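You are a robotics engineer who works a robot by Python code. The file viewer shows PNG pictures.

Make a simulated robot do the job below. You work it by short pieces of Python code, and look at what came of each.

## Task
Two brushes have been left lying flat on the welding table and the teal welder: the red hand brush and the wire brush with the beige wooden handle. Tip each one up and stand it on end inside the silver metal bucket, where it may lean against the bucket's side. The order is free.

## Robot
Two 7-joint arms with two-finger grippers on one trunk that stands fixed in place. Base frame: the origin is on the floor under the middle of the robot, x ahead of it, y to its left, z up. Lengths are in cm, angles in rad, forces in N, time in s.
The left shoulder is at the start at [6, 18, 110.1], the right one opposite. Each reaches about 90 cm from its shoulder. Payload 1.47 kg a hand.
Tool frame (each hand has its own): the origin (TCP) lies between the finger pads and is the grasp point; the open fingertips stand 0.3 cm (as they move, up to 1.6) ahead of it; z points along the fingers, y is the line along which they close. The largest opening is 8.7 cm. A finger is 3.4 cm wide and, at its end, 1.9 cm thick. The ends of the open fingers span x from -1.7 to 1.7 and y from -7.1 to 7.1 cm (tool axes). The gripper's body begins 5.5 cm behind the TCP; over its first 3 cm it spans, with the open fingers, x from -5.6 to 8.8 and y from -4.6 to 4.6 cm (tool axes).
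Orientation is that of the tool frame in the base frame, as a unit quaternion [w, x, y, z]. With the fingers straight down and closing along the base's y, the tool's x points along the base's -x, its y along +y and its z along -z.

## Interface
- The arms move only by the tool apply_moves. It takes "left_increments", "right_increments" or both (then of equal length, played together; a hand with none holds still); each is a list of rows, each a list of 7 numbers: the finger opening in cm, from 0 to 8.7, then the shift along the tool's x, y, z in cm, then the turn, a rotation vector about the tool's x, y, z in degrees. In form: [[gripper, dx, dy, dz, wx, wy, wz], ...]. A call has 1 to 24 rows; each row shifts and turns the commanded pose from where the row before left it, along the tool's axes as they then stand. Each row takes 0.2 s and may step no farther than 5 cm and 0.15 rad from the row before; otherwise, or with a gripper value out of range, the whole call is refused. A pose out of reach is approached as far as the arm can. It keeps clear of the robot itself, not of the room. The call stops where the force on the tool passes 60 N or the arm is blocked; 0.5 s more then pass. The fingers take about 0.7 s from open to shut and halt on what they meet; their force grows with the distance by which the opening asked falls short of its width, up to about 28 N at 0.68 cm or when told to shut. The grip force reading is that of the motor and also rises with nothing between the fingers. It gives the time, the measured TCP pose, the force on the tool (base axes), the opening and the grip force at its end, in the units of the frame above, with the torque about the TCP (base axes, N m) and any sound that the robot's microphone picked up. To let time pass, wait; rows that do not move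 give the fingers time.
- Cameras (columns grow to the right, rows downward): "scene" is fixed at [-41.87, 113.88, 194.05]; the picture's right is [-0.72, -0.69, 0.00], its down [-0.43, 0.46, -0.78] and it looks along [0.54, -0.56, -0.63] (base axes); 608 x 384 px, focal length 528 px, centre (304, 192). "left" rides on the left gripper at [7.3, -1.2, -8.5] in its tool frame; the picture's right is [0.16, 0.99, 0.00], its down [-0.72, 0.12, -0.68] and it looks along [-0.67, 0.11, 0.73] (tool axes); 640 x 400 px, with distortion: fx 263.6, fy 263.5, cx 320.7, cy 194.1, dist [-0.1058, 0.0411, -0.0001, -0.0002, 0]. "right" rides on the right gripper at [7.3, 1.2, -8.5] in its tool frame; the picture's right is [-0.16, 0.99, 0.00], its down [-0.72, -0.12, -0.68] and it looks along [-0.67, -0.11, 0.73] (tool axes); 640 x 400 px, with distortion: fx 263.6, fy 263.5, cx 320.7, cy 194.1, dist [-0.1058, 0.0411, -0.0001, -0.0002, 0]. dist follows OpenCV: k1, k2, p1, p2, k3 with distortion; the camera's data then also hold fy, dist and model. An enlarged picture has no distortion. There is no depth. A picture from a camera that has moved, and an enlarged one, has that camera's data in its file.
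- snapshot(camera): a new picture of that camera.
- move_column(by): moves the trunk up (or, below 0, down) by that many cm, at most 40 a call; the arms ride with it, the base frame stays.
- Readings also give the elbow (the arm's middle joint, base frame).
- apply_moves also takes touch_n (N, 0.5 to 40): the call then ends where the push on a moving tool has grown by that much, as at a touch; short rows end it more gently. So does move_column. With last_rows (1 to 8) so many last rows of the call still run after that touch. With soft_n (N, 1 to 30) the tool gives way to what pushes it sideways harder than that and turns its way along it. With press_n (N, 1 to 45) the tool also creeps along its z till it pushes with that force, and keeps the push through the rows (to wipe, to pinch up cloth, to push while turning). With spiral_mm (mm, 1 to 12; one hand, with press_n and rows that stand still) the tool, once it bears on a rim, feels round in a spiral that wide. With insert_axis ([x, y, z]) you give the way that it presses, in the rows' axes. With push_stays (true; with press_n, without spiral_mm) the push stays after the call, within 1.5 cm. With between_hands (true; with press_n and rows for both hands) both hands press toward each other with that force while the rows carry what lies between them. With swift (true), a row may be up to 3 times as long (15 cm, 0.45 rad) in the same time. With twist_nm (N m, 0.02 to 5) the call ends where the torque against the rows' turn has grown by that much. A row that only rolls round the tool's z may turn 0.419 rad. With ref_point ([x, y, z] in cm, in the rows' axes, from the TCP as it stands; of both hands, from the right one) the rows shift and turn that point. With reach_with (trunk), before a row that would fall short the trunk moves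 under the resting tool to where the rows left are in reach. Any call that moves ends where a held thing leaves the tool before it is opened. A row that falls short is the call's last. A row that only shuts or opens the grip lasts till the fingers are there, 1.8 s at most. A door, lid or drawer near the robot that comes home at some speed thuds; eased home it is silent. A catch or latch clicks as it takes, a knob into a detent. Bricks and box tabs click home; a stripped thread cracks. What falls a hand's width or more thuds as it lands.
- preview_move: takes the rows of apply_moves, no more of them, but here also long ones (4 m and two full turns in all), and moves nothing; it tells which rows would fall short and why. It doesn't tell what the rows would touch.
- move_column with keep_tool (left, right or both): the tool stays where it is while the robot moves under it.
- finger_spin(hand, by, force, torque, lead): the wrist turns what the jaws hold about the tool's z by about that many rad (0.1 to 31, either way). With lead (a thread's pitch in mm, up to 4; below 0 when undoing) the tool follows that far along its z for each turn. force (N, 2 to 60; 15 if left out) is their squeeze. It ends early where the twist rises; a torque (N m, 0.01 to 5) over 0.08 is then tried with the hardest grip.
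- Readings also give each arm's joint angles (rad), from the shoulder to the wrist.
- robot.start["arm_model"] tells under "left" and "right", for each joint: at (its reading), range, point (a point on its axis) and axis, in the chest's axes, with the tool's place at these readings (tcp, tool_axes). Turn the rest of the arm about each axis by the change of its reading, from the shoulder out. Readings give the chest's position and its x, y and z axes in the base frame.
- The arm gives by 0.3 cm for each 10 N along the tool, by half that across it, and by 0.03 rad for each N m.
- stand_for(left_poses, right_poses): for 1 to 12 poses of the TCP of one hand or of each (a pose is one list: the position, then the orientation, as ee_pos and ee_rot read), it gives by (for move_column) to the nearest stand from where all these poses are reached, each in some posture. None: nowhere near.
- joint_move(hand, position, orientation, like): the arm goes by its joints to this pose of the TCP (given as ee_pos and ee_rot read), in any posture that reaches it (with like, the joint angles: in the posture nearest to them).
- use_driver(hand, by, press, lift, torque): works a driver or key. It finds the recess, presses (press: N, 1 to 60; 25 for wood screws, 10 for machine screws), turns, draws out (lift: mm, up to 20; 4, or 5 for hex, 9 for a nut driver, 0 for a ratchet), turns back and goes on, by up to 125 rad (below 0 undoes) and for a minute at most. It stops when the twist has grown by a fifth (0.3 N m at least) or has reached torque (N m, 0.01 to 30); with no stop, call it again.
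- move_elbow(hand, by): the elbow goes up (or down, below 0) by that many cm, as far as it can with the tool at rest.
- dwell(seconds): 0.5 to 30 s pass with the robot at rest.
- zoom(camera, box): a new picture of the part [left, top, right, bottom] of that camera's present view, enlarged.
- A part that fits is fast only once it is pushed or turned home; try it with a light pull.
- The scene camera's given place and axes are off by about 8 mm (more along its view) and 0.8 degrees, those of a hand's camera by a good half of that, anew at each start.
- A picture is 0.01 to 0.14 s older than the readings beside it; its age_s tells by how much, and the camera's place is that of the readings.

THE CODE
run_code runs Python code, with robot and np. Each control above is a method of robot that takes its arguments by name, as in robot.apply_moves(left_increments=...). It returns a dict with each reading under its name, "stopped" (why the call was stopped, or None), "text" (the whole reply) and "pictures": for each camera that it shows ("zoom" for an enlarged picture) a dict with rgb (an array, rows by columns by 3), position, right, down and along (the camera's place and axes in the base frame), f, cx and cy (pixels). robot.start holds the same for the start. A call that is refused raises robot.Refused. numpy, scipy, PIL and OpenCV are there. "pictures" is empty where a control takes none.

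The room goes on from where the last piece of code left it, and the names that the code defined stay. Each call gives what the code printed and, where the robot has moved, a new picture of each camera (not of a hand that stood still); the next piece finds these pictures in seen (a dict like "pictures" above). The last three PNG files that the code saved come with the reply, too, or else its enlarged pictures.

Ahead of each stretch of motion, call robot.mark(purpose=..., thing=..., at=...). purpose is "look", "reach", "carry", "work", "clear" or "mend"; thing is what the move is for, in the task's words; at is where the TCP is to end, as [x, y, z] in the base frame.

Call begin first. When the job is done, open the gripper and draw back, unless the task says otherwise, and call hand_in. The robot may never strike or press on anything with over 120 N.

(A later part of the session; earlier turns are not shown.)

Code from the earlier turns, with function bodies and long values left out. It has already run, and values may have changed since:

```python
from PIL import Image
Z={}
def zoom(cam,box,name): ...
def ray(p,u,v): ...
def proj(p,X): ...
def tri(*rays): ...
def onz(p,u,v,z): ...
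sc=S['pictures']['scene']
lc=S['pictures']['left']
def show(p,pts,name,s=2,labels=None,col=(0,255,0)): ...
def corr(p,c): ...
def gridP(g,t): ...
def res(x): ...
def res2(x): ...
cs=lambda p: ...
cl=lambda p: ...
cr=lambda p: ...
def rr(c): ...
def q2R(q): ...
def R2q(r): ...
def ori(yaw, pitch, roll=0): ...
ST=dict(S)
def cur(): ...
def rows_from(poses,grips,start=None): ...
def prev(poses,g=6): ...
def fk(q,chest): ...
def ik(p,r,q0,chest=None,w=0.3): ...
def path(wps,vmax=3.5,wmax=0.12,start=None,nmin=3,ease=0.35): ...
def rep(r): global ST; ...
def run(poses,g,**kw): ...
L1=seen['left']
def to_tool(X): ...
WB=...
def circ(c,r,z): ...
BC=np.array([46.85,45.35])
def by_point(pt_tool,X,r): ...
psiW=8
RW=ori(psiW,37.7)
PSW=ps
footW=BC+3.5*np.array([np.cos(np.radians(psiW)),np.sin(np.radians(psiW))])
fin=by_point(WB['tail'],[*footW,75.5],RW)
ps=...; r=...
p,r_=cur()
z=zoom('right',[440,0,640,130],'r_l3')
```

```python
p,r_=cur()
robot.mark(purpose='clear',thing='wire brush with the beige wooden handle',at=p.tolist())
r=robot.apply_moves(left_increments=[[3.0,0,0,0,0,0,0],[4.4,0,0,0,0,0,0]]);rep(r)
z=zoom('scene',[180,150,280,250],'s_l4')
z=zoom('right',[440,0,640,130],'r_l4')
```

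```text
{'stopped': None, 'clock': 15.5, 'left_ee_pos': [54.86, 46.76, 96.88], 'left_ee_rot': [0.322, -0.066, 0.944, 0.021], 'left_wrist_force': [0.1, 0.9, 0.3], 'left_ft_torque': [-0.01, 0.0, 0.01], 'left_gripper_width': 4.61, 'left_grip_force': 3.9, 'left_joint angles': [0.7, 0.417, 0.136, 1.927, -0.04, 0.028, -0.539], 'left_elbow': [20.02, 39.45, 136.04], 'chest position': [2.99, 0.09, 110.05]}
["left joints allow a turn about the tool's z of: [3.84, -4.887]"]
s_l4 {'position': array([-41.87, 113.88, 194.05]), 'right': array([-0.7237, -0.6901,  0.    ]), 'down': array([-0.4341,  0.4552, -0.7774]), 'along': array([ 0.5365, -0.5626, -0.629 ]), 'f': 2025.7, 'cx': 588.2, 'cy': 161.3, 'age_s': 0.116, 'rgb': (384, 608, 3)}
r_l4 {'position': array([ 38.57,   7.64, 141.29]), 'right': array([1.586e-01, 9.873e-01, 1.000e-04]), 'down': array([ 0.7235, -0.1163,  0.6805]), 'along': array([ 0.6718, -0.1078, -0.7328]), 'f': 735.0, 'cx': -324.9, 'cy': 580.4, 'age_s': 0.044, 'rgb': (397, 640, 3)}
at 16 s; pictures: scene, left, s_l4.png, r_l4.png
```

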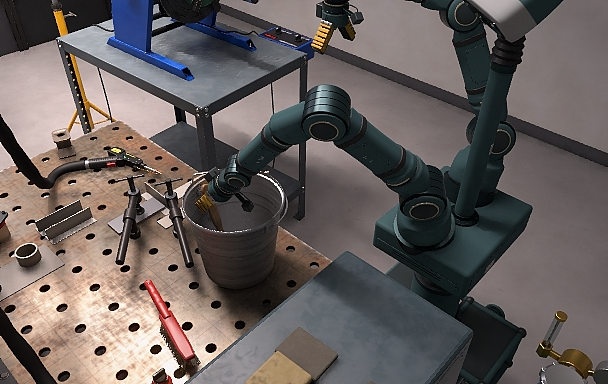

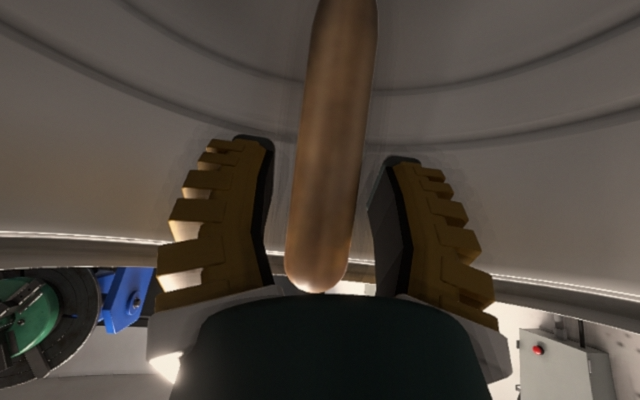

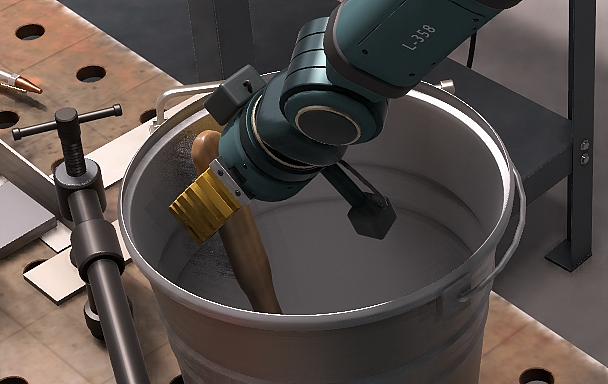

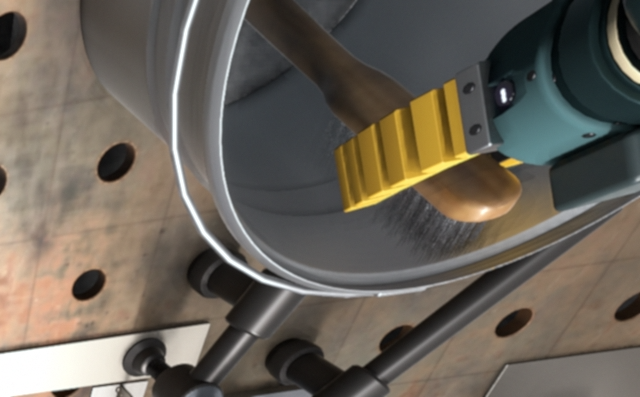

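```python
from scipy.interpolate import interp1d
def curve(pts,n=200):
    pts=np.array(pts,float);t=np.r_[0,np.cumsum(np.linalg.norm(np.diff(pts,axis=0),axis=1))]
    return interp1d(t,pts,axis=0,kind='quadratic')(np.linspace(0,t[-1],n))
cab0=curve([(640,22),(610,62),(575,95),(548,130),(540,160),(550,195),(575,240),(610,295),(638,335)])
for u,v in [(587,168),(586,200),(575,235),(562,280),(566,310),(590,350),(625,385)]:
    best=min(((tri(ray(cl(L1),u,v),ray(cl(lc),*c))) for c in cab0),key=lambda t:t[1][0]);print('L1',(u,v),best)
for u,v in [(2,318),(15,340),(32,365),(44,382)]:
    best=min(((tri(ray(cs(sc),u,v),ray(cl(lc),*c))) for c in cab0),key=lambda t:t[1][0]);print('scene',(u,v),best)
print('knob top',tri(ray(cs(Z['s_red']),253,345),ray(cl(Z['l_red']),472,110)))
print('magnet base',onz(cl(Z['l_red']),425,93,76),onz(cl(Z['l_red']),393,100,76))
print('welder edge',[onz(cl(Z['l1_right']),u,v,97.0) for u,v in [(40,150),(300,188),(630,236)]])
zoom('scene',[150,310,220,384],'s_red2');zoom('scene',[130,270,190,335],'s_red3')
im=Image.fromarray(Z['l_red']['rgb']);im.resize((1280,794),Image.LANCZOS).save('lred2.png')
```

```text
L1 (587, 168) (array([ 18.03, 108.52,  71.71]), [1.88, 1.88])
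L1 (586, 200) (array([ 23.51, 106.71,  74.95]), [0.04, 0.04])
L1 (575, 235) (array([ 31.23, 101.76,  78.95]), [0.04, 0.04])
L1 (562, 280) (array([41.22, 99.94, 81.04]), [0.01, 0.01])
L1 (566, 310) (array([ 49.96, 106.82,  79.12]), [0.05, 0.05])
L1 (590, 350) (array([ 98.65, 189.73,  37.16]), [0.04, 0.04])
L1 (625, 385) (array([ 734.07, 1325.8 , -520.66]), [0.08, 0.08])
scene (2, 318) (array([ 55.34, 105.15,  97.69]), [0.08, 0.08])
scene (15, 340) (array([ 53.86, 105.18,  91.16]), [0.03, 0.03])
scene (32, 365) (array([ 51.09, 104.9 ,  83.8 ]), [0.08, 0.08])
scene (44, 382) (array([ 48.13, 104.74,  79.82]), [0.05, 0.05])
knob top (array([29.8 , 85.2 , 81.55]), [0.03, 0.03])
magnet base [30.18 85.05 76.  ] [31.08 82.81 76.  ]
welder edge [array([14.04, 37.34, 97.  ]), array([13.72, 55.36, 97.  ]), array([13.23, 82.52, 97.  ])]
s_red2 {'position': array([-41.87, 113.88, 194.05]), 'right': array([-0.7237, -0.6901,  0.    ]), 'down': array([-0.4341,  0.4552, -0.7774]), 'along': array([ 0.5365, -0.5626, -0.629 ]), 'f': 2737.4, 'cx': 921.5, 'cy': -612.3, 'age_s': 0.116, 'rgb': (384, 608, 3)}
s_red3 {'position': array([-41.87, 113.88, 194.05]), 'right': array([-0.7237, -0.6901,  0.    ]), 'down': array([-0.4341,  0.4552, -0.7774]), 'along': array([ 0.5365, -0.5626, -0.629 ]), 'f': 3116.4, 'cx': 1154.7, 'cy': -460.8, 'age_s': 0.116, 'rgb': (384, 608, 3)}
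at 16 s; pictures: s_red2.png, s_red3.png, lred2.png
```

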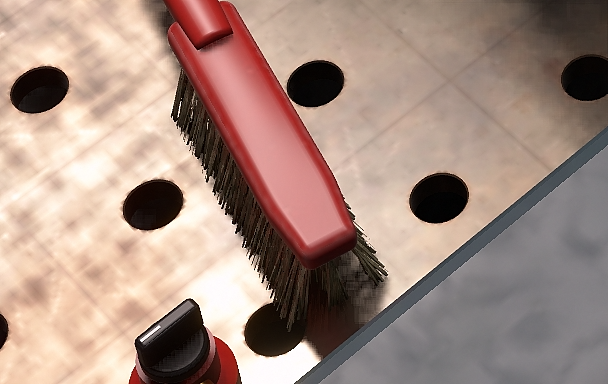

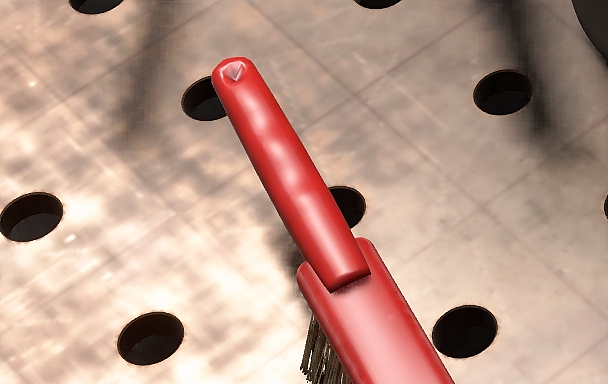

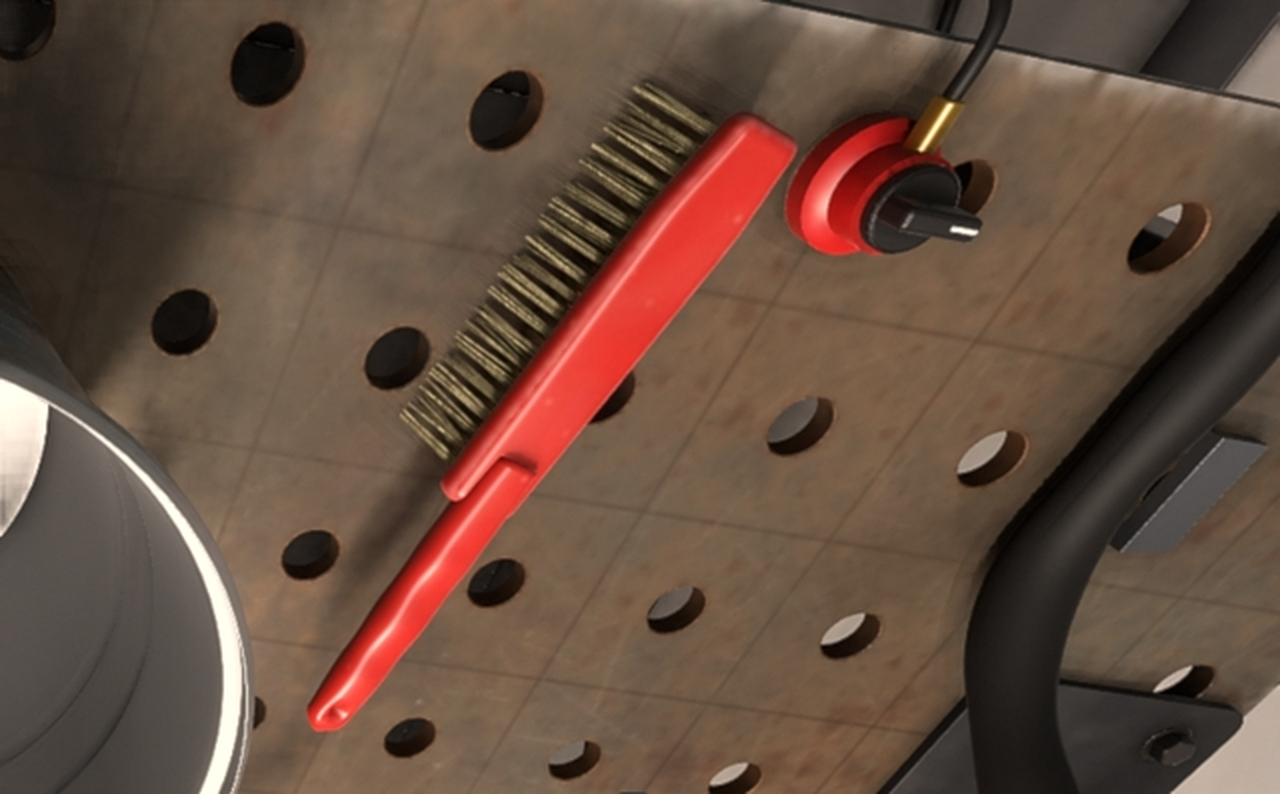

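```python
a=cl(Z['l_red']);b=cs(Z['s_red2']);c=cs(Z['s_red3'])
print('end +y',tri(ray(a,395,72.5),ray(b,306,260)))
print('end -y',tri(ray(a,376,60),ray(b,352,240)))
print('neck -y',tri(ray(a,228,245),ray(c,364,241)))
print('handle start',tri(ray(a,259,234),ray(c,349,278)))
print('hole',tri(ray(a,168,357),ray(c,233,71)))
print('tip',tri(ray(a,163,364),ray(c,230,59)))
print('bristle tips',onz(a,322,42,75),onz(a,201,208,75),onz(b,386,278,75),onz(b,289,328,75),onz(b,174,120,75))
for z in [80.3,80.7]:
    print(z,[onz(b,u,v,z)[:2].tolist() for u,v in [(303,260),(354,240),(268,215),(335,176),(220,125),(283,88),(170,28),(232,3)]])
print('handle edges',[onz(c,u,v,81.5)[:2].tolist() for u,v in [(213,80),(254,65),(262,180),(310,158),(315,270),(360,250)]])
```

```text
end +y (array([28.6 , 78.69, 80.38]), [0.02, 0.02])
end -y (array([27.95, 76.64, 80.51]), [0.14, 0.14])
neck -y (array([43.12, 72.59, 80.89]), [0.07, 0.07])
handle start (array([41.53, 74.43, 81.43]), [0.07, 0.07])
hole (array([54.38, 71.47, 82.38]), [0.06, 0.06])
tip (array([55.06, 71.2 , 82.53]), [0.14, 0.14])
bristle tips [28.3  75.26 75.  ] [42.57 71.77 75.  ] [28.3  74.97 75.  ] [29.52 79.85 75.  ] [43.38 76.67 75.  ]
80.3 [[28.74, 78.76], [27.86, 76.46], [31.89, 78.41], [31.32, 74.9], [37.71, 76.95], [37.25, 73.53], [44.33, 75.22], [43.35, 72.15]]
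80.7 [[28.49, 78.88], [27.62, 76.59], [31.63, 78.54], [31.07, 75.04], [37.43, 77.08], [36.98, 73.67], [44.02, 75.36], [43.05, 72.29]]
handle edges [[55.26, 72.09], [54.66, 70.25], [48.69, 73.92], [48.18, 71.7], [42.83, 75.21], [42.3, 73.22]]
at 16 s; pictures: none, as the robot has not moved
```

```python
p,r_=cur()
yawR=-13.7
GR=(np.array([33.05,76.4,79.9]),ori(yawR,25))
wps=[(p+[-3.2,-0.45,4.6],r_),([46.5,49,109.5],ori(4,33)),([38,62,109.5],ori(-5,27)),([32.3,73.5,101],ori(-12,25)),([31.0,76.9,89.5],GR[1])]
ps=path(wps,vmax=4.0,wmax=0.11);print(len(ps))
q=np.array(ST['left_joint angles']);ch=np.array(ST['chest position'])
for pp,rr_ in ps+path([GR],start=ps[-1]):
    q,e=ik(pp,rr_,q);pts=fk(q,ch)[2]
    print(pp.round(1),'cam',(pp+rr_.apply([7.3,-1.2,-8.5])).round(1),'elb',pts[3].round(0),'wr',pts[5].round(0),q.round(2),round(e,2))
gr=[4.4]*4+list(np.linspace(4.6,6.4,len(ps)-4))
print(robot.preview_move(left_increments=rows_from(ps,gr)[:24])['text'])
```

```text
17
[54.1 46.6 98. ] cam [ 43.4  43.9 100.3] elb [ 19.  39. 137.] wr [ 42.  45. 113.] [ 0.7   0.38  0.14  1.96 -0.04  0.04 -0.54] 0.0
[ 52.4  46.3 100.4] cam [ 41.7  43.6 102.7] elb [ 17.  38. 139.] wr [ 41.  45. 116.] [ 0.74  0.3   0.17  2.   -0.03  0.08 -0.54] 0.0
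[ 50.3  46.5 103.7] cam [ 39.6  44.  106.2] elb [ 14.  37. 140.] wr [ 39.  45. 119.] [ 0.8   0.2   0.22  2.02  0.01  0.18 -0.6 ] 0.0
[ 48.4  47.4 107. ] cam [ 37.7  45.2 109.8] elb [ 12.  35. 142.] wr [ 37.  46. 123.] [ 0.84  0.11  0.25  2.    0.08  0.32 -0.69] 0.0
[ 46.3  49.2 109.7] cam [ 35.6  47.3 112.9] elb [ 10.  34. 143.] wr [ 36.  49. 126.] [ 0.88  0.06  0.23  1.95  0.14  0.46 -0.8 ] 0.0
[ 44.   52.1 111.1] cam [ 33.4  50.6 114.5] elb [ 10.  34. 143.] wr [ 34.  52. 128.] [ 0.94  0.04  0.2   1.89  0.21  0.59 -0.95] 0.0
[ 41.8  55.3 111.2] cam [ 31.3  54.3 114.9] elb [ 10.  35. 142.] wr [ 32.  55. 128.] [ 0.99  0.06  0.17  1.81  0.25  0.69 -1.09] 0.0
[ 39.8  58.7 110.6] cam [ 29.3  58.  114.6] elb [ 10.  36. 142.] wr [ 31.  59. 128.] [ 1.05  0.1   0.14  1.74  0.28  0.77 -1.2 ] 0.0
[ 38.   62.  109.5] cam [ 27.6  61.7 113.8] elb [ 11.  38. 140.] wr [ 29.  63. 127.] [ 1.1   0.16  0.12  1.65  0.29  0.84 -1.3 ] 0.0
[ 36.3  65.2 108.1] cam [ 25.9  65.2 112.5] elb [ 11.  40. 139.] wr [ 28.  66. 125.] [ 1.16  0.23  0.11  1.56  0.31  0.9  -1.4 ] 0.0
[ 34.7  68.3 106.3] cam [ 24.4  68.6 110.8] elb [ 11.  42. 137.] wr [ 26.  70. 124.] [ 1.21  0.31  0.1   1.47  0.32  0.95 -1.48] 0.0
[ 33.4  71.2 104. ] cam [ 23.1  71.8 108.5] elb [ 12.  45. 135.] wr [ 25.  73. 121.] [ 1.25  0.39  0.09  1.37  0.32  0.99 -1.55] 0.0
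[ 32.3  73.5 101. ] cam [ 22.1  74.4 105.6] elb [ 12.  47. 132.] wr [ 24.  75. 118.] [ 1.28  0.49  0.09  1.28  0.32  1.01 -1.62] 0.0
[31.6 75.1 97.5] cam [ 21.4  76.1 102.1] elb [ 12.  48. 129.] wr [ 24.  77. 115.] [ 1.31  0.57  0.1   1.23  0.32  1.   -1.66] 0.0
[31.3 76.1 93.7] cam [21.  77.2 98.3] elb [ 12.  50. 127.] wr [ 23.  78. 111.] [ 1.33  0.65  0.1   1.18  0.33  0.97 -1.7 ] 0.0
[31.1 76.7 90.8] cam [20.9 77.9 95.5] elb [ 13.  51. 125.] wr [ 23.  79. 108.] [ 1.34  0.72  0.1   1.15  0.33  0.96 -1.73] 0.0
[31.  76.9 89.5] cam [20.8 78.2 94.1] elb [ 13.  51. 124.] wr [ 23.  79. 107.] [ 1.34  0.75  0.11  1.13  0.33  0.95 -1.74] 0.0
[31.2 76.8 88.5] cam [21.  78.1 93.1] elb [ 13.  52. 123.] wr [ 23.  79. 106.] [ 1.34  0.76  0.11  1.12  0.33  0.93 -1.74] 0.0
[31.7 76.7 86.2] cam [21.5 78.  90.8] elb [ 13.  52. 122.] wr [ 24.  79. 104.] [ 1.33  0.81  0.11  1.11  0.33  0.9  -1.75] 0.0
[32.3 76.6 83.2] cam [22.1 77.8 87.8] elb [ 14.  53. 119.] wr [ 24.  78. 101.] [ 1.33  0.87  0.11  1.08  0.33  0.87 -1.76] 0.0
[32.8 76.5 81. ] cam [22.6 77.7 85.6] elb [ 14.  53. 118.] wr [25. 78. 98.] [ 1.32  0.92  0.11  1.05  0.33  0.85 -1.76] 0.0
[33.  76.4 79.9] cam [22.8 77.7 84.5] elb [ 14.  53. 117.] wr [25. 78. 97.] [ 1.32  0.94  0.11  1.04  0.33  0.84 -1.77] 0.0
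every row is in reach
at 16 s; pictures: scene
```

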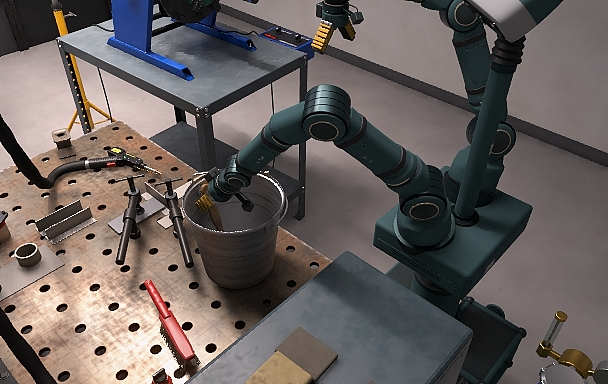

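```python
robot.mark(purpose='clear',thing='wire brush with the beige wooden handle',at=ps[3][0].round(1).tolist())
r=run(ps[:4],4.4)
if not r['stopped']:
    robot.mark(purpose='reach',thing='red hand brush',at=GR[0].tolist())
    r=run(ps[4:],gr[4:])
L3=seen['left']
z=zoom('scene',[180,150,280,250],'s_l5')
z=zoom('left',[220,0,460,300],'l3')
```

```text
{'stopped': None, 'clock': 16.8, 'left_ee_pos': [48.67, 47.21, 106.62], 'left_ee_rot': [0.301, -0.047, 0.952, 0.015], 'left_wrist_force': [0.0, -0.9, 1.3], 'left_ft_torque': [-0.02, 0.0, 0.03], 'left_gripper_width': 4.61, 'left_grip_force': 3.7, 'left_joint angles': [0.881, 0.122, 0.293, 2.005, 0.044, 0.297, -0.651], 'left_elbow': [12.23, 35.27, 141.53], 'chest position': [3.02, 0.08, 110.05]}
["left joints allow a turn about the tool's z of: [3.316, -4.712]"]
{'stopped': None, 'clock': 19.9, 'left_ee_pos': [30.72, 76.99, 89.79], 'left_ee_rot': [0.214, 0.119, 0.969, -0.026], 'left_wrist_force': [0.3, -0.2, -0.6], 'left_ft_torque': [-0.01, -0.03, 0.01], 'left_gripper_width': 6.48, 'left_grip_force': 3.1, 'left_joint angles': [1.351, 0.742, 0.12, 1.122, 0.309, 0.955, -1.733], 'left_elbow': [12.13, 51.18, 123.84], 'chest position': [2.99, 0.09, 110.05]}
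["left joints allow a turn about the tool's z of: [1.745, -5.061]"]
s_l5 {'position': array([-41.87, 113.88, 194.05]), 'right': array([-0.7237, -0.6901,  0.    ]), 'down': array([-0.4341,  0.4552, -0.7774]), 'along': array([ 0.5365, -0.5626, -0.629 ]), 'f': 2025.7, 'cx': 588.2, 'cy': 161.3, 'age_s': 0.123, 'rgb': (384, 608, 3)}
l3 {'position': array([20.6 , 78.15, 94.38]), 'right': array([ 0.0979,  0.9931, -0.0645]), 'down': array([0.388 , 0.0215, 0.9214]), 'along': array([ 0.9164, -0.1152, -0.3832]), 'f': 329.1, 'cx': 293.7, 'cy': 258.6, 'age_s': 0.023, 'rgb': (397, 640, 3)}
at 20 s; pictures: scene, left, s_l5.png, l3.png
```

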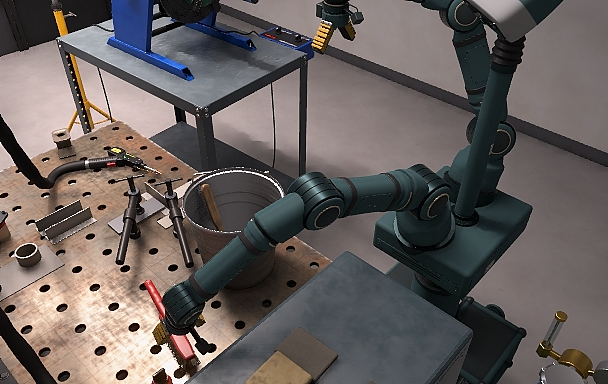

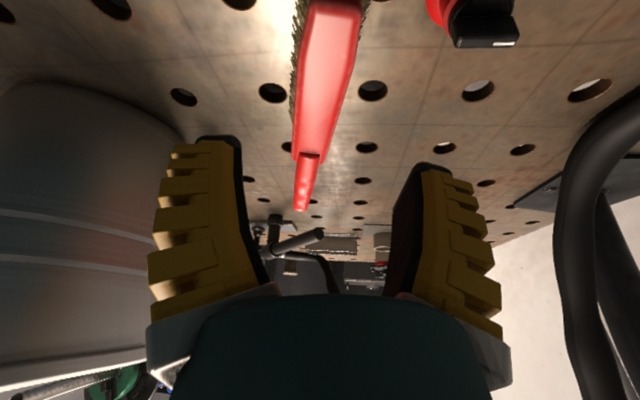

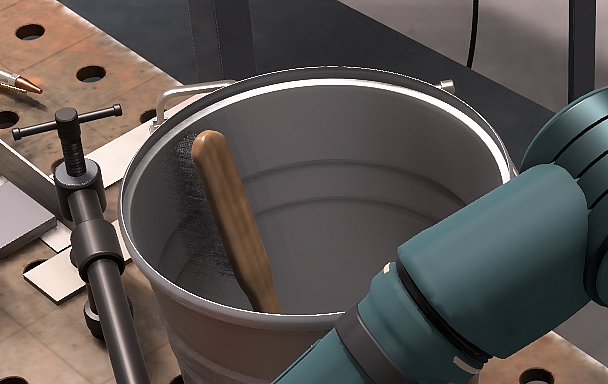

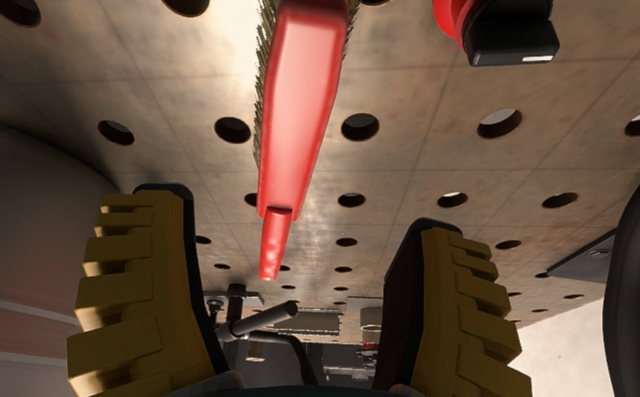

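```python
a=cl(Z['l3'])
for z in [80.0,80.4]:
    print(z,[onz(a,u,v,z)[:2].tolist() for u,v in [(279,10),(347,12),(268,75),(340,75),(261,150),(320,150),(258,212),(302,214)]])
print('handle start',tri(ray(a,280,209),ray(cs(Z['s_red3']),349,278)))
print('tip',tri(ray(a,268,279),ray(cs(Z['s_red3']),231,60)))
print('holes',[onz(a,u,v,75) for u,v in [(232,129),(360,126),(500,122),(115,132),(351,199)]])
print('knob',onz(a,470,60,81.5),onz(a,555,58,81.5))
```

```text
80.0 [[28.69, 75.94], [28.91, 78.66], [31.55, 75.01], [31.7, 78.48], [36.78, 73.68], [36.86, 77.42], [44.38, 72.0], [44.66, 75.75]]
80.4 [[28.46, 76.0], [28.68, 78.65], [31.24, 75.1], [31.39, 78.47], [36.32, 73.81], [36.4, 77.45], [43.71, 72.17], [43.98, 75.81]]
handle start (array([41.41, 74.43, 81.5 ]), [0.02, 0.02])
tip (array([54.92, 71.24, 82.37]), [0.09, 0.09])
holes [array([40.02, 70.21, 75.  ]), array([40.  , 80.24, 75.  ]), array([39.91, 90.23, 75.  ]), array([40.07, 60.2 , 75.  ]), array([50.  , 80.21, 75.  ])]
knob [30.09 83.57 81.5 ] [30.15 86.74 81.5 ]
at 20 s; pictures: none, as the robot has not moved
```

```python
GR=(np.array([33.0,76.4,79.8]),ori(yawR,25))
robot.mark(purpose='reach',thing='red hand brush',at=GR[0].tolist())
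r=run(path([GR],vmax=2.8),6.2)
z=zoom('scene',[130,290,240,384],'s_g3')
```

```text
{'stopped': None, 'clock': 21.6, 'left_ee_pos': [32.9, 76.46, 80.06], 'left_ee_rot': [0.212, 0.114, 0.97, -0.025], 'left_wrist_force': [0.0, -0.8, 0.1], 'left_ft_torque': [-0.01, 0.03, -0.03], 'left_gripper_width': 6.32, 'left_grip_force': 3.2, 'left_joint angles': [1.33, 0.939, 0.127, 1.035, 0.309, 0.843, -1.749], 'left_elbow': [14.01, 52.96, 117.19], 'chest position': [2.99, 0.09, 110.05]}
["left joints allow a turn about the tool's z of: [1.745, -5.061]"]
s_g3 {'position': array([-41.87, 113.88, 194.05]), 'right': array([-0.7237, -0.6901,  0.    ]), 'down': array([-0.4341,  0.4552, -0.7774]), 'along': array([ 0.5365, -0.5626, -0.629 ]), 'f': 2155.0, 'cx': 790.1, 'cy': -400.3, 'age_s': 0.113, 'rgb': (384, 608, 3)}
at 22 s; pictures: scene, left, s_g3.png
```

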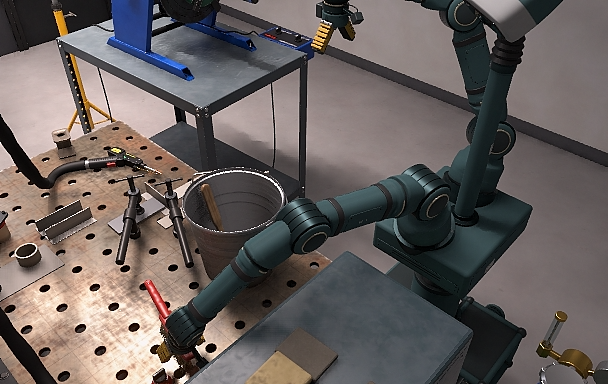

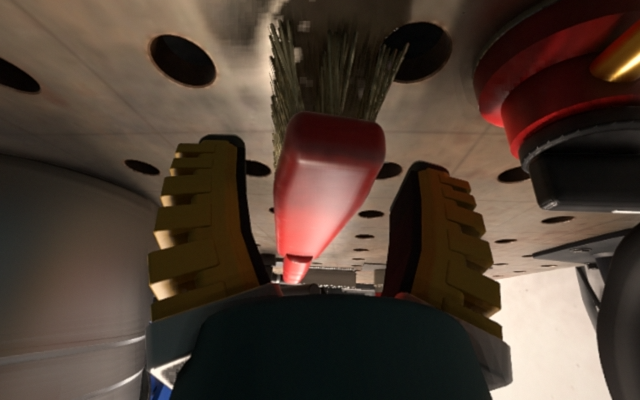

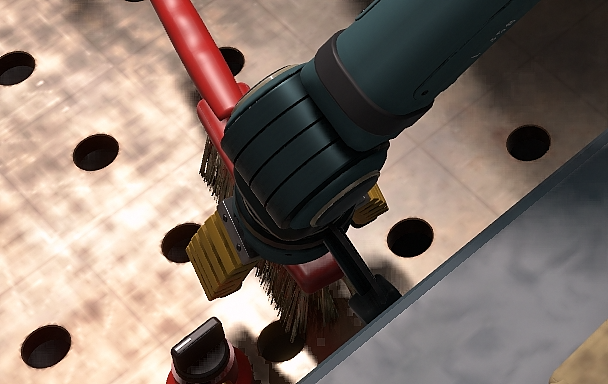

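```python
L4=seen['left'];a4=cl(L4)
def onx(p,u,v,x):
    o,d=ray(p,u,v);return (o+d*(x-o[0])/d[0]).round(2)
print('top edge',tri(ray(a4,338,163),ray(cl(Z['l3']),313,17)))
for xx in [28.0,28.3]:
    print(xx,onx(a4,338,163,xx),onx(a4,338,116,xx))
p,r_=cur()
pts=np.array([p+r_.apply(v) for v in [[0,0,0],[0,-1.77,0],[0,1.77,0],[0,-1.77,1.3],[0,1.77,1.3]]])
print(pts.round(2))
show(L4,proj(a4,pts),'l4o',labels=['tcp','l','r','lt','rt'])
```

```text
top edge (array([28.11, 77.43, 81.53]), [0.04, 0.04])
28.0 [28.   77.47 81.6 ] [28.   77.42 80.23]
28.3 [28.3  77.46 81.42] [28.3  77.4  79.98]
[[32.9  76.46 80.06]
 [32.49 74.74 80.06]
 [33.31 78.18 80.06]
 [33.02 74.61 78.88]
 [33.84 78.06 78.88]]
at 22 s; pictures: l4o.png
```

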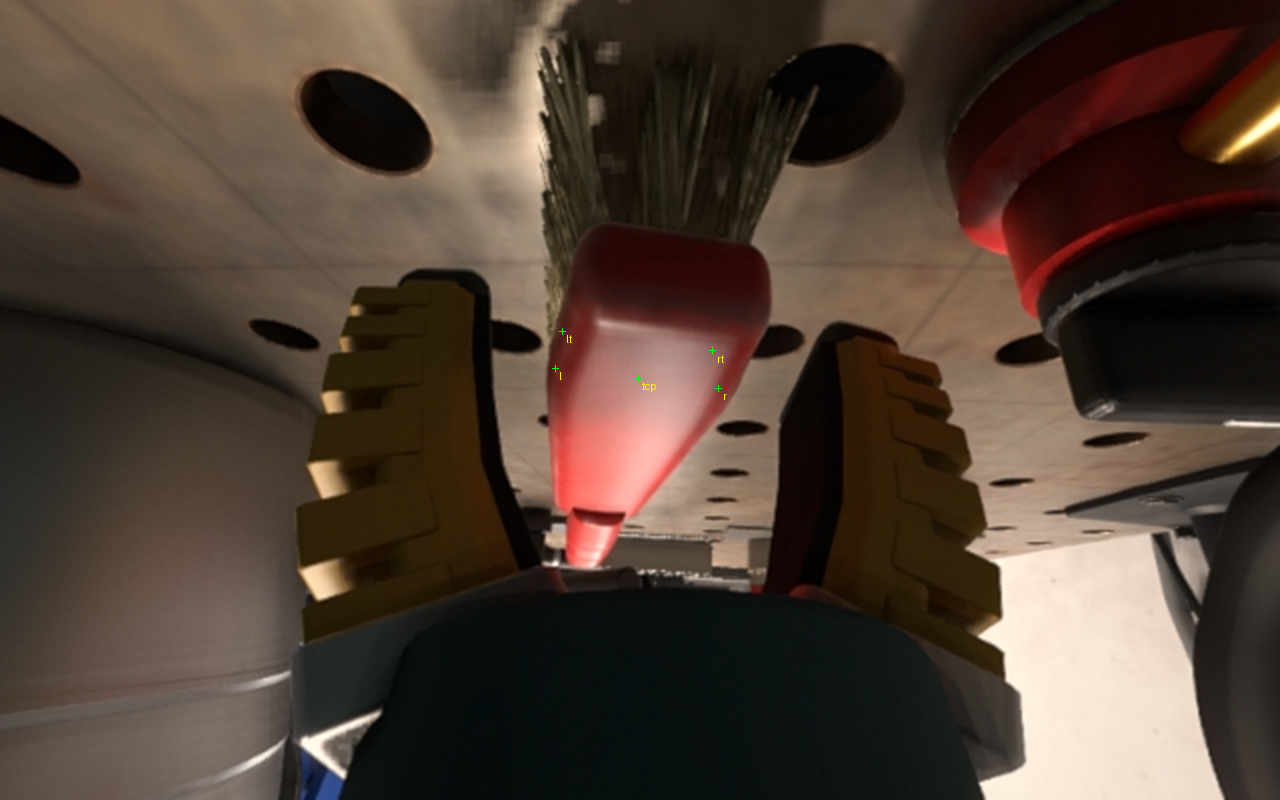

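```python
robot.mark(purpose='reach',thing='red hand brush',at=ST['left_ee_pos'])
r=robot.apply_moves(left_increments=[[0,0,0,0,0,0,0]]);rep(r)
z=zoom('scene',[130,270,240,384],'s_g4')
```

```text
{'stopped': None, 'clock': 22.7, 'left_ee_pos': [32.83, 76.57, 80.23], 'left_ee_rot': [0.213, 0.114, 0.97, -0.025], 'left_wrist_force': [-1.5, -0.1, 2.0], 'left_ft_torque': [-0.01, 0.02, 0.02], 'left_gripper_width': 3.1, 'left_grip_force': 29.7, 'left_joint angles': [1.332, 0.935, 0.127, 1.037, 0.309, 0.843, -1.751], 'left_elbow': [13.77, 53.03, 116.98], 'chest position': [2.98, 0.08, 110.06]}
["left joints allow a turn about the tool's z of: [1.745, -5.061]"]
s_g4 {'position': array([-41.87, 113.88, 194.05]), 'right': array([-0.7237, -0.6901,  0.    ]), 'down': array([-0.4341,  0.4552, -0.7774]), 'along': array([ 0.5365, -0.5626, -0.629 ]), 'f': 1776.9, 'cx': 704.8, 'cy': -262.7, 'age_s': 0.068, 'rgb': (384, 608, 3)}
at 23 s; pictures: scene, left, s_g4.png
```

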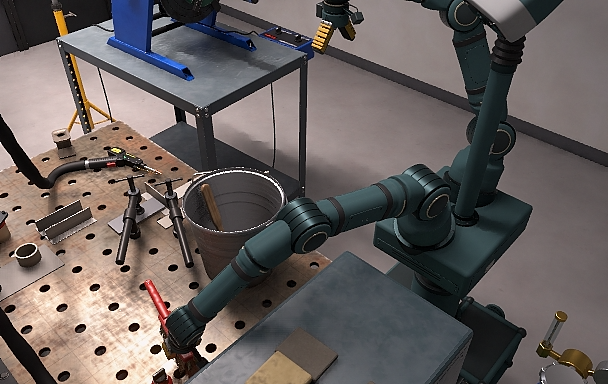

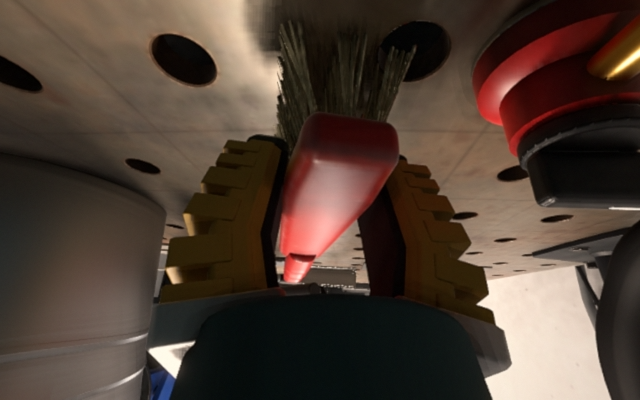

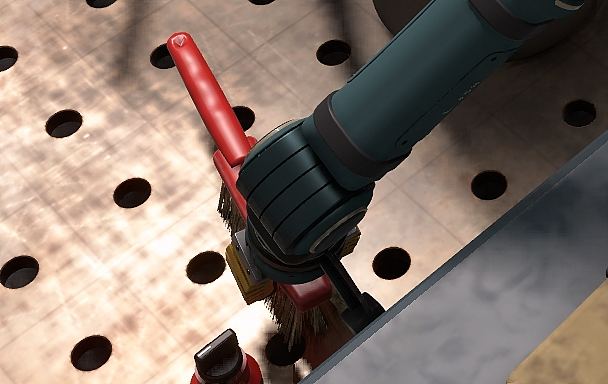

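```python
pg,rg=cur()
RB={'tail':to_tool([55.15,71.2,81.9]),'head':to_tool([27.8,78.0,80.4]),'brT1':to_tool([28.2,75.2,75.0]),'brT2':to_tool([29.4,80.1,75.0]),'brL1':to_tool([42.5,71.8,75]),'brL2':to_tool([43.6,76.7,75])}
print('bar end',tri(ray(cs(Z['s_bucket']),175,295),ray(cl(Z['l_bucket']),500,320)),tri(ray(cs(sc),120,262),ray(cl(Z['l_bucket']),500,320)))
print('bar end via L3',tri(ray(cs(sc),120,262),ray(cl(Z['l3']),293,308)))
for z in [85,88,91]: print('bar1',onz(cs(Z['s_bucket']),175,295,z))
print('wire head',tri(ray(cs(Z['s_l5']),209,142),ray(cr(Z['r_l4']),490,203)))
azR=108;yR=azR-180
uR=np.array([np.cos(np.radians(azR)),np.sin(np.radians(azR))])
RR=ori(yR,-55)
footR=BC+0.9*uR
finR=by_point(RB['tail'],[*footR,75.5],RR)
wps=[(pg+[0.2,-0.2,5],ori(yawR,25)),
     by_point(RB['tail'],[55.5,69,97],ori(-17,17)),
     by_point(RB['tail'],[55,62,106],ori(-30,-5)),
     by_point(RB['tail'],[50.5,52,105.5],ori(-53,-35)),
     by_point(RB['tail'],[47.3,46.3,100.5],ori(-68,-52)),
     by_point(RB['tail'],[*(footR-1.2*uR),92],RR)]
PSR=path(wps,vmax=3.8,wmax=0.115);print(len(PSR))
q=np.array(ST['left_joint angles'])
for pp,rr_ in PSR+path([finR],start=PSR[-1]):
    q,e=ik(pp,rr_,q);pts=fk(q,ch)[2]
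    print(pp.round(1),'tail',(pp+rr_.apply(RB['tail'])).round(1),'brL',(pp+rr_.apply(RB['brL1'])).round(0),'elb',pts[3].round(0),'wr',pts[5].round(0),q.round(2),round(e,2))
print({k:((finR[0]+RR.apply(v)).round(1),np.linalg.norm((finR[0]+RR.apply(v))[:2]-BC).round(2)) for k,v in RB.items()})
rows=rows_from(PSR,[0]*len(PSR));print(np.max([np.linalg.norm(a[1:4]) for a in rows]),np.max([np.linalg.norm(a[4:]) for a in rows]))
print(robot.preview_move(left_increments=rows[:24])['text'])
```

```text
bar end (array([48.12, 63.83, 94.71]), [5.65, 5.65]) (array([66.02, 72.8 , 82.85]), [0.12, 0.12])
bar end via L3 (array([65.81, 72.99, 82.83]), [0.15, 0.15])
bar1 [48.87 61.12 85.  ]
bar1 [46.37 62.57 88.  ]
bar1 [43.87 64.02 91.  ]
wire head (array([ 56.79,  47.33, 100.39]), [0.14, 0.14])
23
[32.9 76.5 81.5] tail [55.2 71.1 83.2] brL [43. 72. 76.] elb [ 14.  53. 118.] wr [25. 78. 99.] [ 1.33  0.91  0.13  1.06  0.31  0.85 -1.74] 0.0
[33.  76.4 84.4] tail [55.3 70.9 86.1] brL [43. 72. 79.] elb [ 14.  52. 120.] wr [ 25.  78. 102.] [ 1.32  0.85  0.13  1.09  0.31  0.88 -1.73] 0.0
[33.1 76.3 88.1] tail [55.4 70.5 89.2] brL [43. 71. 83.] elb [ 14.  51. 123.] wr [ 26.  78. 106.] [ 1.3   0.77  0.1   1.11  0.28  0.92 -1.69] 0.0
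[33.2 76.2 91.9] tail [55.4 70.  92. ] brL [42. 71. 86.] elb [ 14.  50. 125.] wr [ 27.  78. 110.] [ 1.26  0.71  0.07  1.12  0.24  0.97 -1.64] 0.0
[33.3 76.  95.6] tail [55.4 69.5 94.9] brL [42. 71. 89.] elb [ 15.  49. 127.] wr [ 27.  78. 114.] [ 1.22  0.65  0.05  1.11  0.19  1.04 -1.6 ] 0.0
[33.6 75.7 99.4] tail [55.5 68.7 97.5] brL [42. 71. 93.] elb [ 15.  48. 129.] wr [ 29.  77. 118.] [ 1.18  0.6   0.02  1.09  0.14  1.11 -1.56] 0.0
[ 34.1  75.3 103.1] tail [55.4 67.4 99.5] brL [42. 70. 96.] elb [ 16.  47. 130.] wr [ 30.  76. 122.] [ 1.12  0.56 -0.    1.05  0.06  1.19 -1.52] 0.0
[ 34.7  74.7 106.8] tail [ 55.4  66.1 101.5] brL [42. 69. 99.] elb [ 17.  46. 131.] wr [ 32.  75. 126.] [ 1.06  0.54 -0.03  1.   -0.02  1.28 -1.5 ] 0.0
[ 35.5  74.  110.4] tail [ 55.3  64.6 103.4] brL [ 42.  69. 102.] elb [ 18.  45. 132.] wr [ 35.  74. 130.] [ 0.99  0.52 -0.05  0.93 -0.1   1.38 -1.48] 0.0
[ 36.4  73.1 113.9] tail [ 55.1  63.  105.1] brL [ 41.  68. 105.] elb [ 19.  44. 132.] wr [ 37.  73. 133.] [ 0.92  0.52 -0.07  0.85 -0.19  1.48 -1.47] 0.0
[ 37.4  72.  117. ] tail [ 54.8  61.3 106.3] brL [ 41.  67. 107.] elb [ 20.  43. 133.] wr [ 39.  71. 136.] [ 0.84  0.51 -0.09  0.79 -0.29  1.57 -1.48] 0.0
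[ 38.5  70.9 119.3] tail [ 54.3  59.8 106.8] brL [ 41.  66. 109.] elb [ 21.  42. 133.] wr [ 42.  68. 138.] [ 0.76  0.5  -0.11  0.78 -0.39  1.59 -1.5 ] 0.0
[ 39.5  69.5 121.1] tail [ 53.7  58.2 106.9] brL [ 41.  65. 110.] elb [ 21.  41. 134.] wr [ 44.  65. 139.] [ 0.68  0.47 -0.13  0.81 -0.49  1.6  -1.51] 0.0
[ 40.5  67.8 122.5] tail [ 52.9  56.6 106.7] brL [ 41.  64. 111.] elb [ 21.  39. 136.] wr [ 46.  62. 140.] [ 0.59  0.44 -0.14  0.87 -0.6   1.6  -1.51] 0.0
[ 41.5  65.8 123.5] tail [ 52.   54.8 106.3] brL [ 41.  63. 112.] elb [ 21.  38. 137.] wr [ 47.  59. 141.] [ 0.51  0.41 -0.15  0.95 -0.71  1.59 -1.49] 0.0
[ 42.4  63.4 124.3] tail [ 50.9  52.8 105.7] brL [ 41.  61. 113.] elb [ 21.  36. 138.] wr [ 49.  55. 140.] [ 0.43  0.37 -0.14  1.05 -0.82  1.59 -1.46] 0.0
[ 43.2  60.5 124.8] tail [ 50.   50.7 105.1] brL [ 41.  59. 113.] elb [ 20.  35. 139.] wr [ 50.  51. 140.] [ 0.34  0.32 -0.13  1.19 -0.93  1.58 -1.4 ] 0.0
[ 43.9  57.4 124.8] tail [ 49.1  48.6 104.2] brL [ 41.  57. 113.] elb [ 19.  33. 141.] wr [ 50.  46. 139.] [ 0.27  0.28 -0.11  1.33 -1.04  1.57 -1.33] 0.0
[ 44.4  54.5 124. ] tail [ 48.2  47.  102.6] brL [ 42.  55. 112.] elb [ 18.  33. 141.] wr [ 51.  42. 137.] [ 0.21  0.25 -0.09  1.46 -1.13  1.56 -1.25] 0.0
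[ 44.8  52.3 121.9] tail [47.3 46.  99.9] brL [ 42.  54. 111.] elb [ 18.  32. 142.] wr [ 50.  38. 134.] [ 0.17  0.24 -0.08  1.6  -1.22  1.54 -1.16] 0.0
[ 45.1  51.1 118.4] tail [47.1 45.3 96.2] brL [ 42.  53. 107.] elb [ 19.  32. 141.] wr [ 50.  37. 130.] [ 0.17  0.26 -0.08  1.7  -1.26  1.49 -1.07] 0.0
[ 45.2  50.7 115.6] tail [47.  45.1 93.3] brL [ 42.  53. 104.] elb [ 20.  32. 141.] wr [ 50.  36. 127.] [ 0.17  0.29 -0.08  1.76 -1.29  1.45 -1.  ] 0.0
[ 45.2  50.5 114.3] tail [46.9 45.1 92. ] brL [ 42.  53. 103.] elb [ 20.  32. 141.] wr [ 50.  36. 125.] [ 0.18  0.3  -0.09  1.78 -1.3   1.43 -0.96] 0.0
[ 45.2  50.6 113.2] tail [46.9 45.1 90.9] brL [ 42.  53. 102.] elb [ 21.  32. 140.] wr [ 50.  36. 124.] [ 0.18  0.32 -0.09  1.8  -1.31  1.41 -0.94] 0.0
[ 45.1  50.8 110.8] tail [46.9 45.3 88.5] brL [ 42.  53. 100.] elb [ 22.  33. 140.] wr [ 50.  36. 122.] [ 0.2   0.35 -0.1   1.82 -1.33  1.38 -0.89] 0.0
[ 45.1  51.  107.6] tail [46.8 45.5 85.3] brL [42. 53. 96.] elb [ 23.  33. 139.] wr [ 50.  36. 119.] [ 0.22  0.4  -0.11  1.85 -1.35  1.33 -0.82] 0.0
[ 45.   51.2 104.5] tail [46.7 45.7 82.2] brL [42. 54. 93.] elb [ 24.  33. 138.] wr [ 50.  36. 115.] [ 0.24  0.45 -0.12  1.86 -1.38  1.29 -0.76] 0.0
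[ 44.9  51.4 101.3] tail [46.7 46.  79. ] brL [42. 54. 90.] elb [ 26.  34. 136.] wr [ 50.  36. 112.] [ 0.26  0.51 -0.13  1.87 -1.41  1.26 -0.69] 0.0
[44.9 51.6 98.9] tail [46.6 46.1 76.6] brL [42. 54. 88.] elb [ 27.  34. 135.] wr [ 50.  37. 110.] [ 0.27  0.55 -0.14  1.87 -1.43  1.23 -0.65] 0.0
[44.9 51.7 97.8] tail [46.6 46.2 75.5] brL [42. 54. 87.] elb [ 28.  34. 135.] wr [ 50.  37. 109.] [ 0.28  0.58 -0.14  1.87 -1.44  1.22 -0.62] 0.0
{'tail': (array([46.6, 46.2, 75.5]), np.float64(0.9)), 'head': (array([ 44.8,  52.5, 103. ]), np.float64(7.39)), 'brT1': (array([ 40.7,  56.5, 101. ]), np.float64(12.73)), 'brT2': (array([ 45.5,  58.1, 101. ]), np.float64(12.79)), 'brL1': (array([41.6, 54. , 86.5]), np.float64(10.18)), 'brL2': (array([46.3, 55.6, 86.6]), np.float64(10.27))}
3.762954328373972 6.524836269465146
every row is in reach
at 23 s; pictures: scene
```

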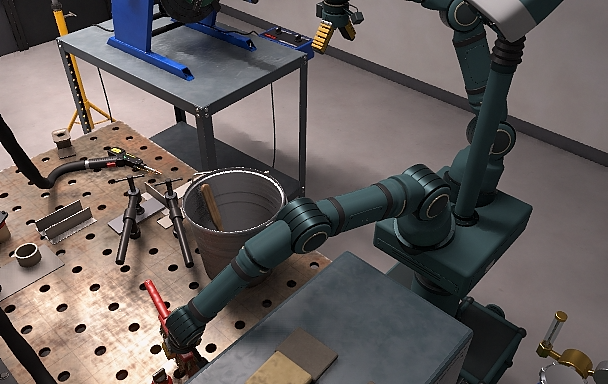

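```python
robot.mark(purpose='carry',thing='red hand brush',at=finR[0].round(1).tolist())
r=run(PSR[:5],0)
p,r_=cur()
z=zoom('scene',[90,210,230,350],'s_m1')
pts=np.array([p+r_.apply(v) for v in RB.values()])
show(z,proj(cs(z),pts)-0.5,'s_m1o',labels=list(RB))
```

```text
{'stopped': None, 'clock': 24.2, 'left_ee_pos': [33.43, 75.98, 95.14], 'left_ee_rot': [0.158, 0.142, 0.977, -0.025], 'left_wrist_force': [0.2, 0.6, -3.2], 'left_ft_torque': [0.07, 0.12, -0.01], 'left_gripper_width': 2.99, 'left_grip_force': 29.8, 'left_joint angles': [1.223, 0.663, 0.051, 1.096, 0.187, 1.044, -1.597], 'left_elbow': [14.65, 49.33, 126.71], 'chest position': [3.0, 0.12, 110.05]}
["left joints allow a turn about the tool's z of: [1.92, -4.887]"]
s_m1 {'position': array([-41.87, 113.88, 194.05]), 'right': array([-0.7237, -0.6901,  0.    ]), 'down': array([-0.4341,  0.4552, -0.7774]), 'along': array([ 0.5365, -0.5626, -0.629 ]), 'f': 1446.9, 'cx': 699.0, 'cy': -49.4, 'age_s': 0.123, 'rgb': (384, 608, 3)}
at 24 s; pictures: scene, left, s_m1.png, s_m1o.png
```

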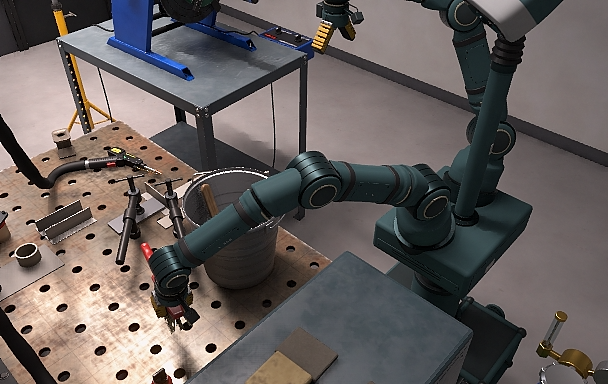

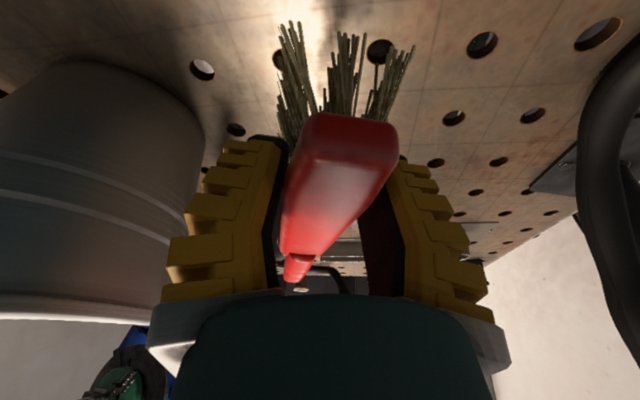

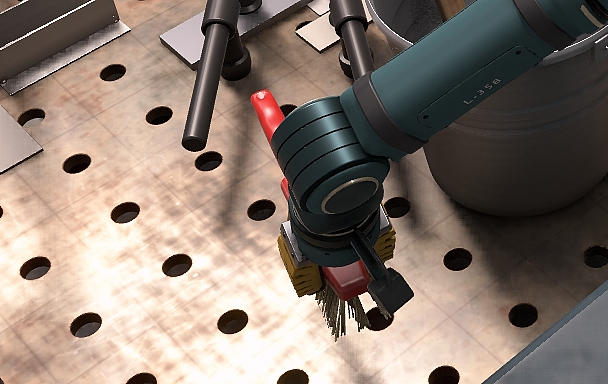

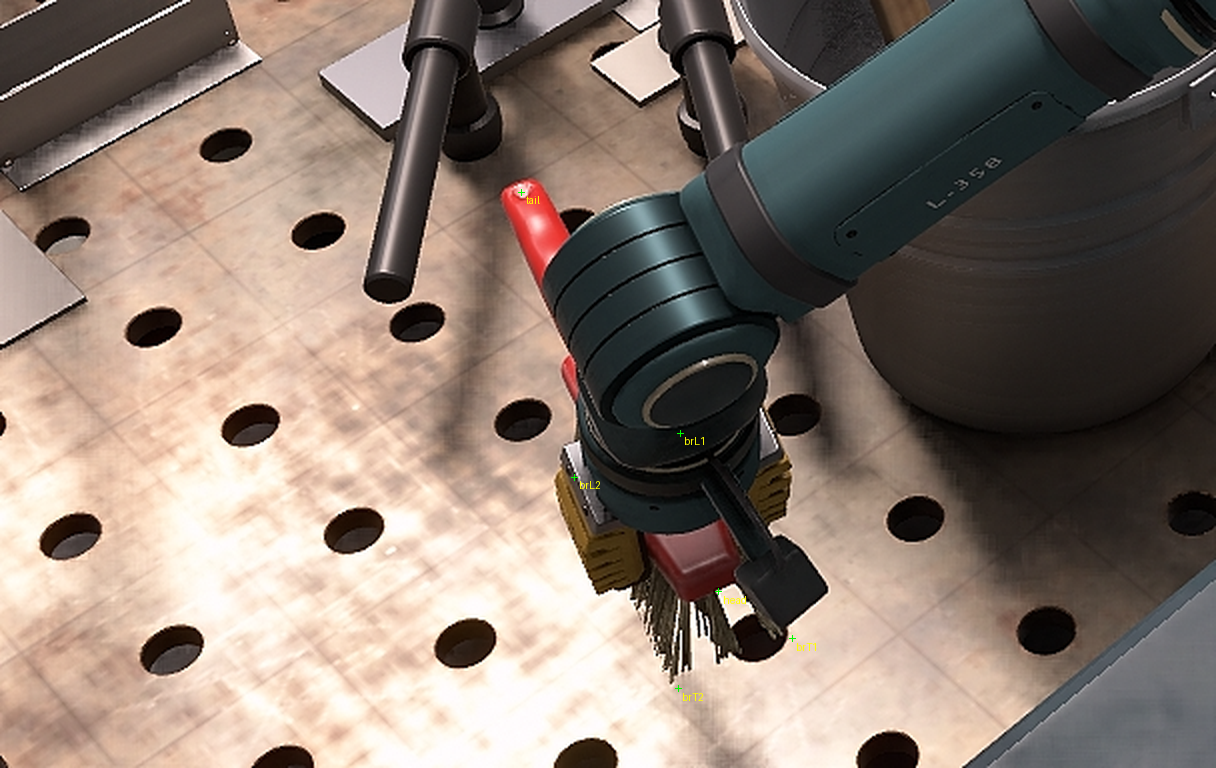

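```python
r=run(PSR[5:],0)
p,r_=cur()
pts=np.array([p+r_.apply(v) for v in RB.values()]);print(pts.round(1))
z=zoom('scene',[160,110,320,280],'s_m2')
show(z,proj(cs(z),pts)-0.5,'s_m2o',labels=list(RB))
L5=seen['left'] if False else robot.snapshot(camera='left')['pictures']['left']
show(L5,proj(cl(L5),np.r_[pts,circ(BC,13.0,100.0),circ(BC,10.1,75.3)]),'l_m2o',labels=list(RB)+['']*48)
```

```text
{'stopped': None, 'clock': 28.1, 'left_ee_pos': [45.23, 50.82, 114.31], 'left_ee_rot': [-0.371, 0.519, 0.72, 0.274], 'left_wrist_force': [-0.8, 0.7, -2.5], 'left_ft_torque': [0.01, 0.03, -0.01], 'left_gripper_width': 3.05, 'left_grip_force': 30.1, 'left_joint angles': [0.148, 0.3, -0.127, 1.78, -1.297, 1.412, -0.965], 'left_elbow': [20.17, 31.98, 140.59], 'chest position': [3.01, 0.1, 110.05]}
["left joints allow a turn about the tool's z of: [1.92, -4.014]"]
[[ 47.2  45.4  92. ]
 [ 45.2  51.6 119.5]
 [ 41.1  55.7 117.5]
 [ 45.9  57.2 117.5]
 [ 42.   53.2 103. ]
 [ 46.8  54.8 103.1]]
s_m2 {'position': array([-41.87, 113.88, 194.05]), 'right': array([-0.7237, -0.6901,  0.    ]), 'down': array([-0.4341,  0.4552, -0.7774]), 'along': array([ 0.5365, -0.5626, -0.629 ]), 'f': 1191.6, 'cx': 448.6, 'cy': 185.2, 'age_s': 0.088, 'rgb': (384, 608, 3)}
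at 28 s; pictures: scene, left, s_m2.png, s_m2o.png, l_m2o.png
```

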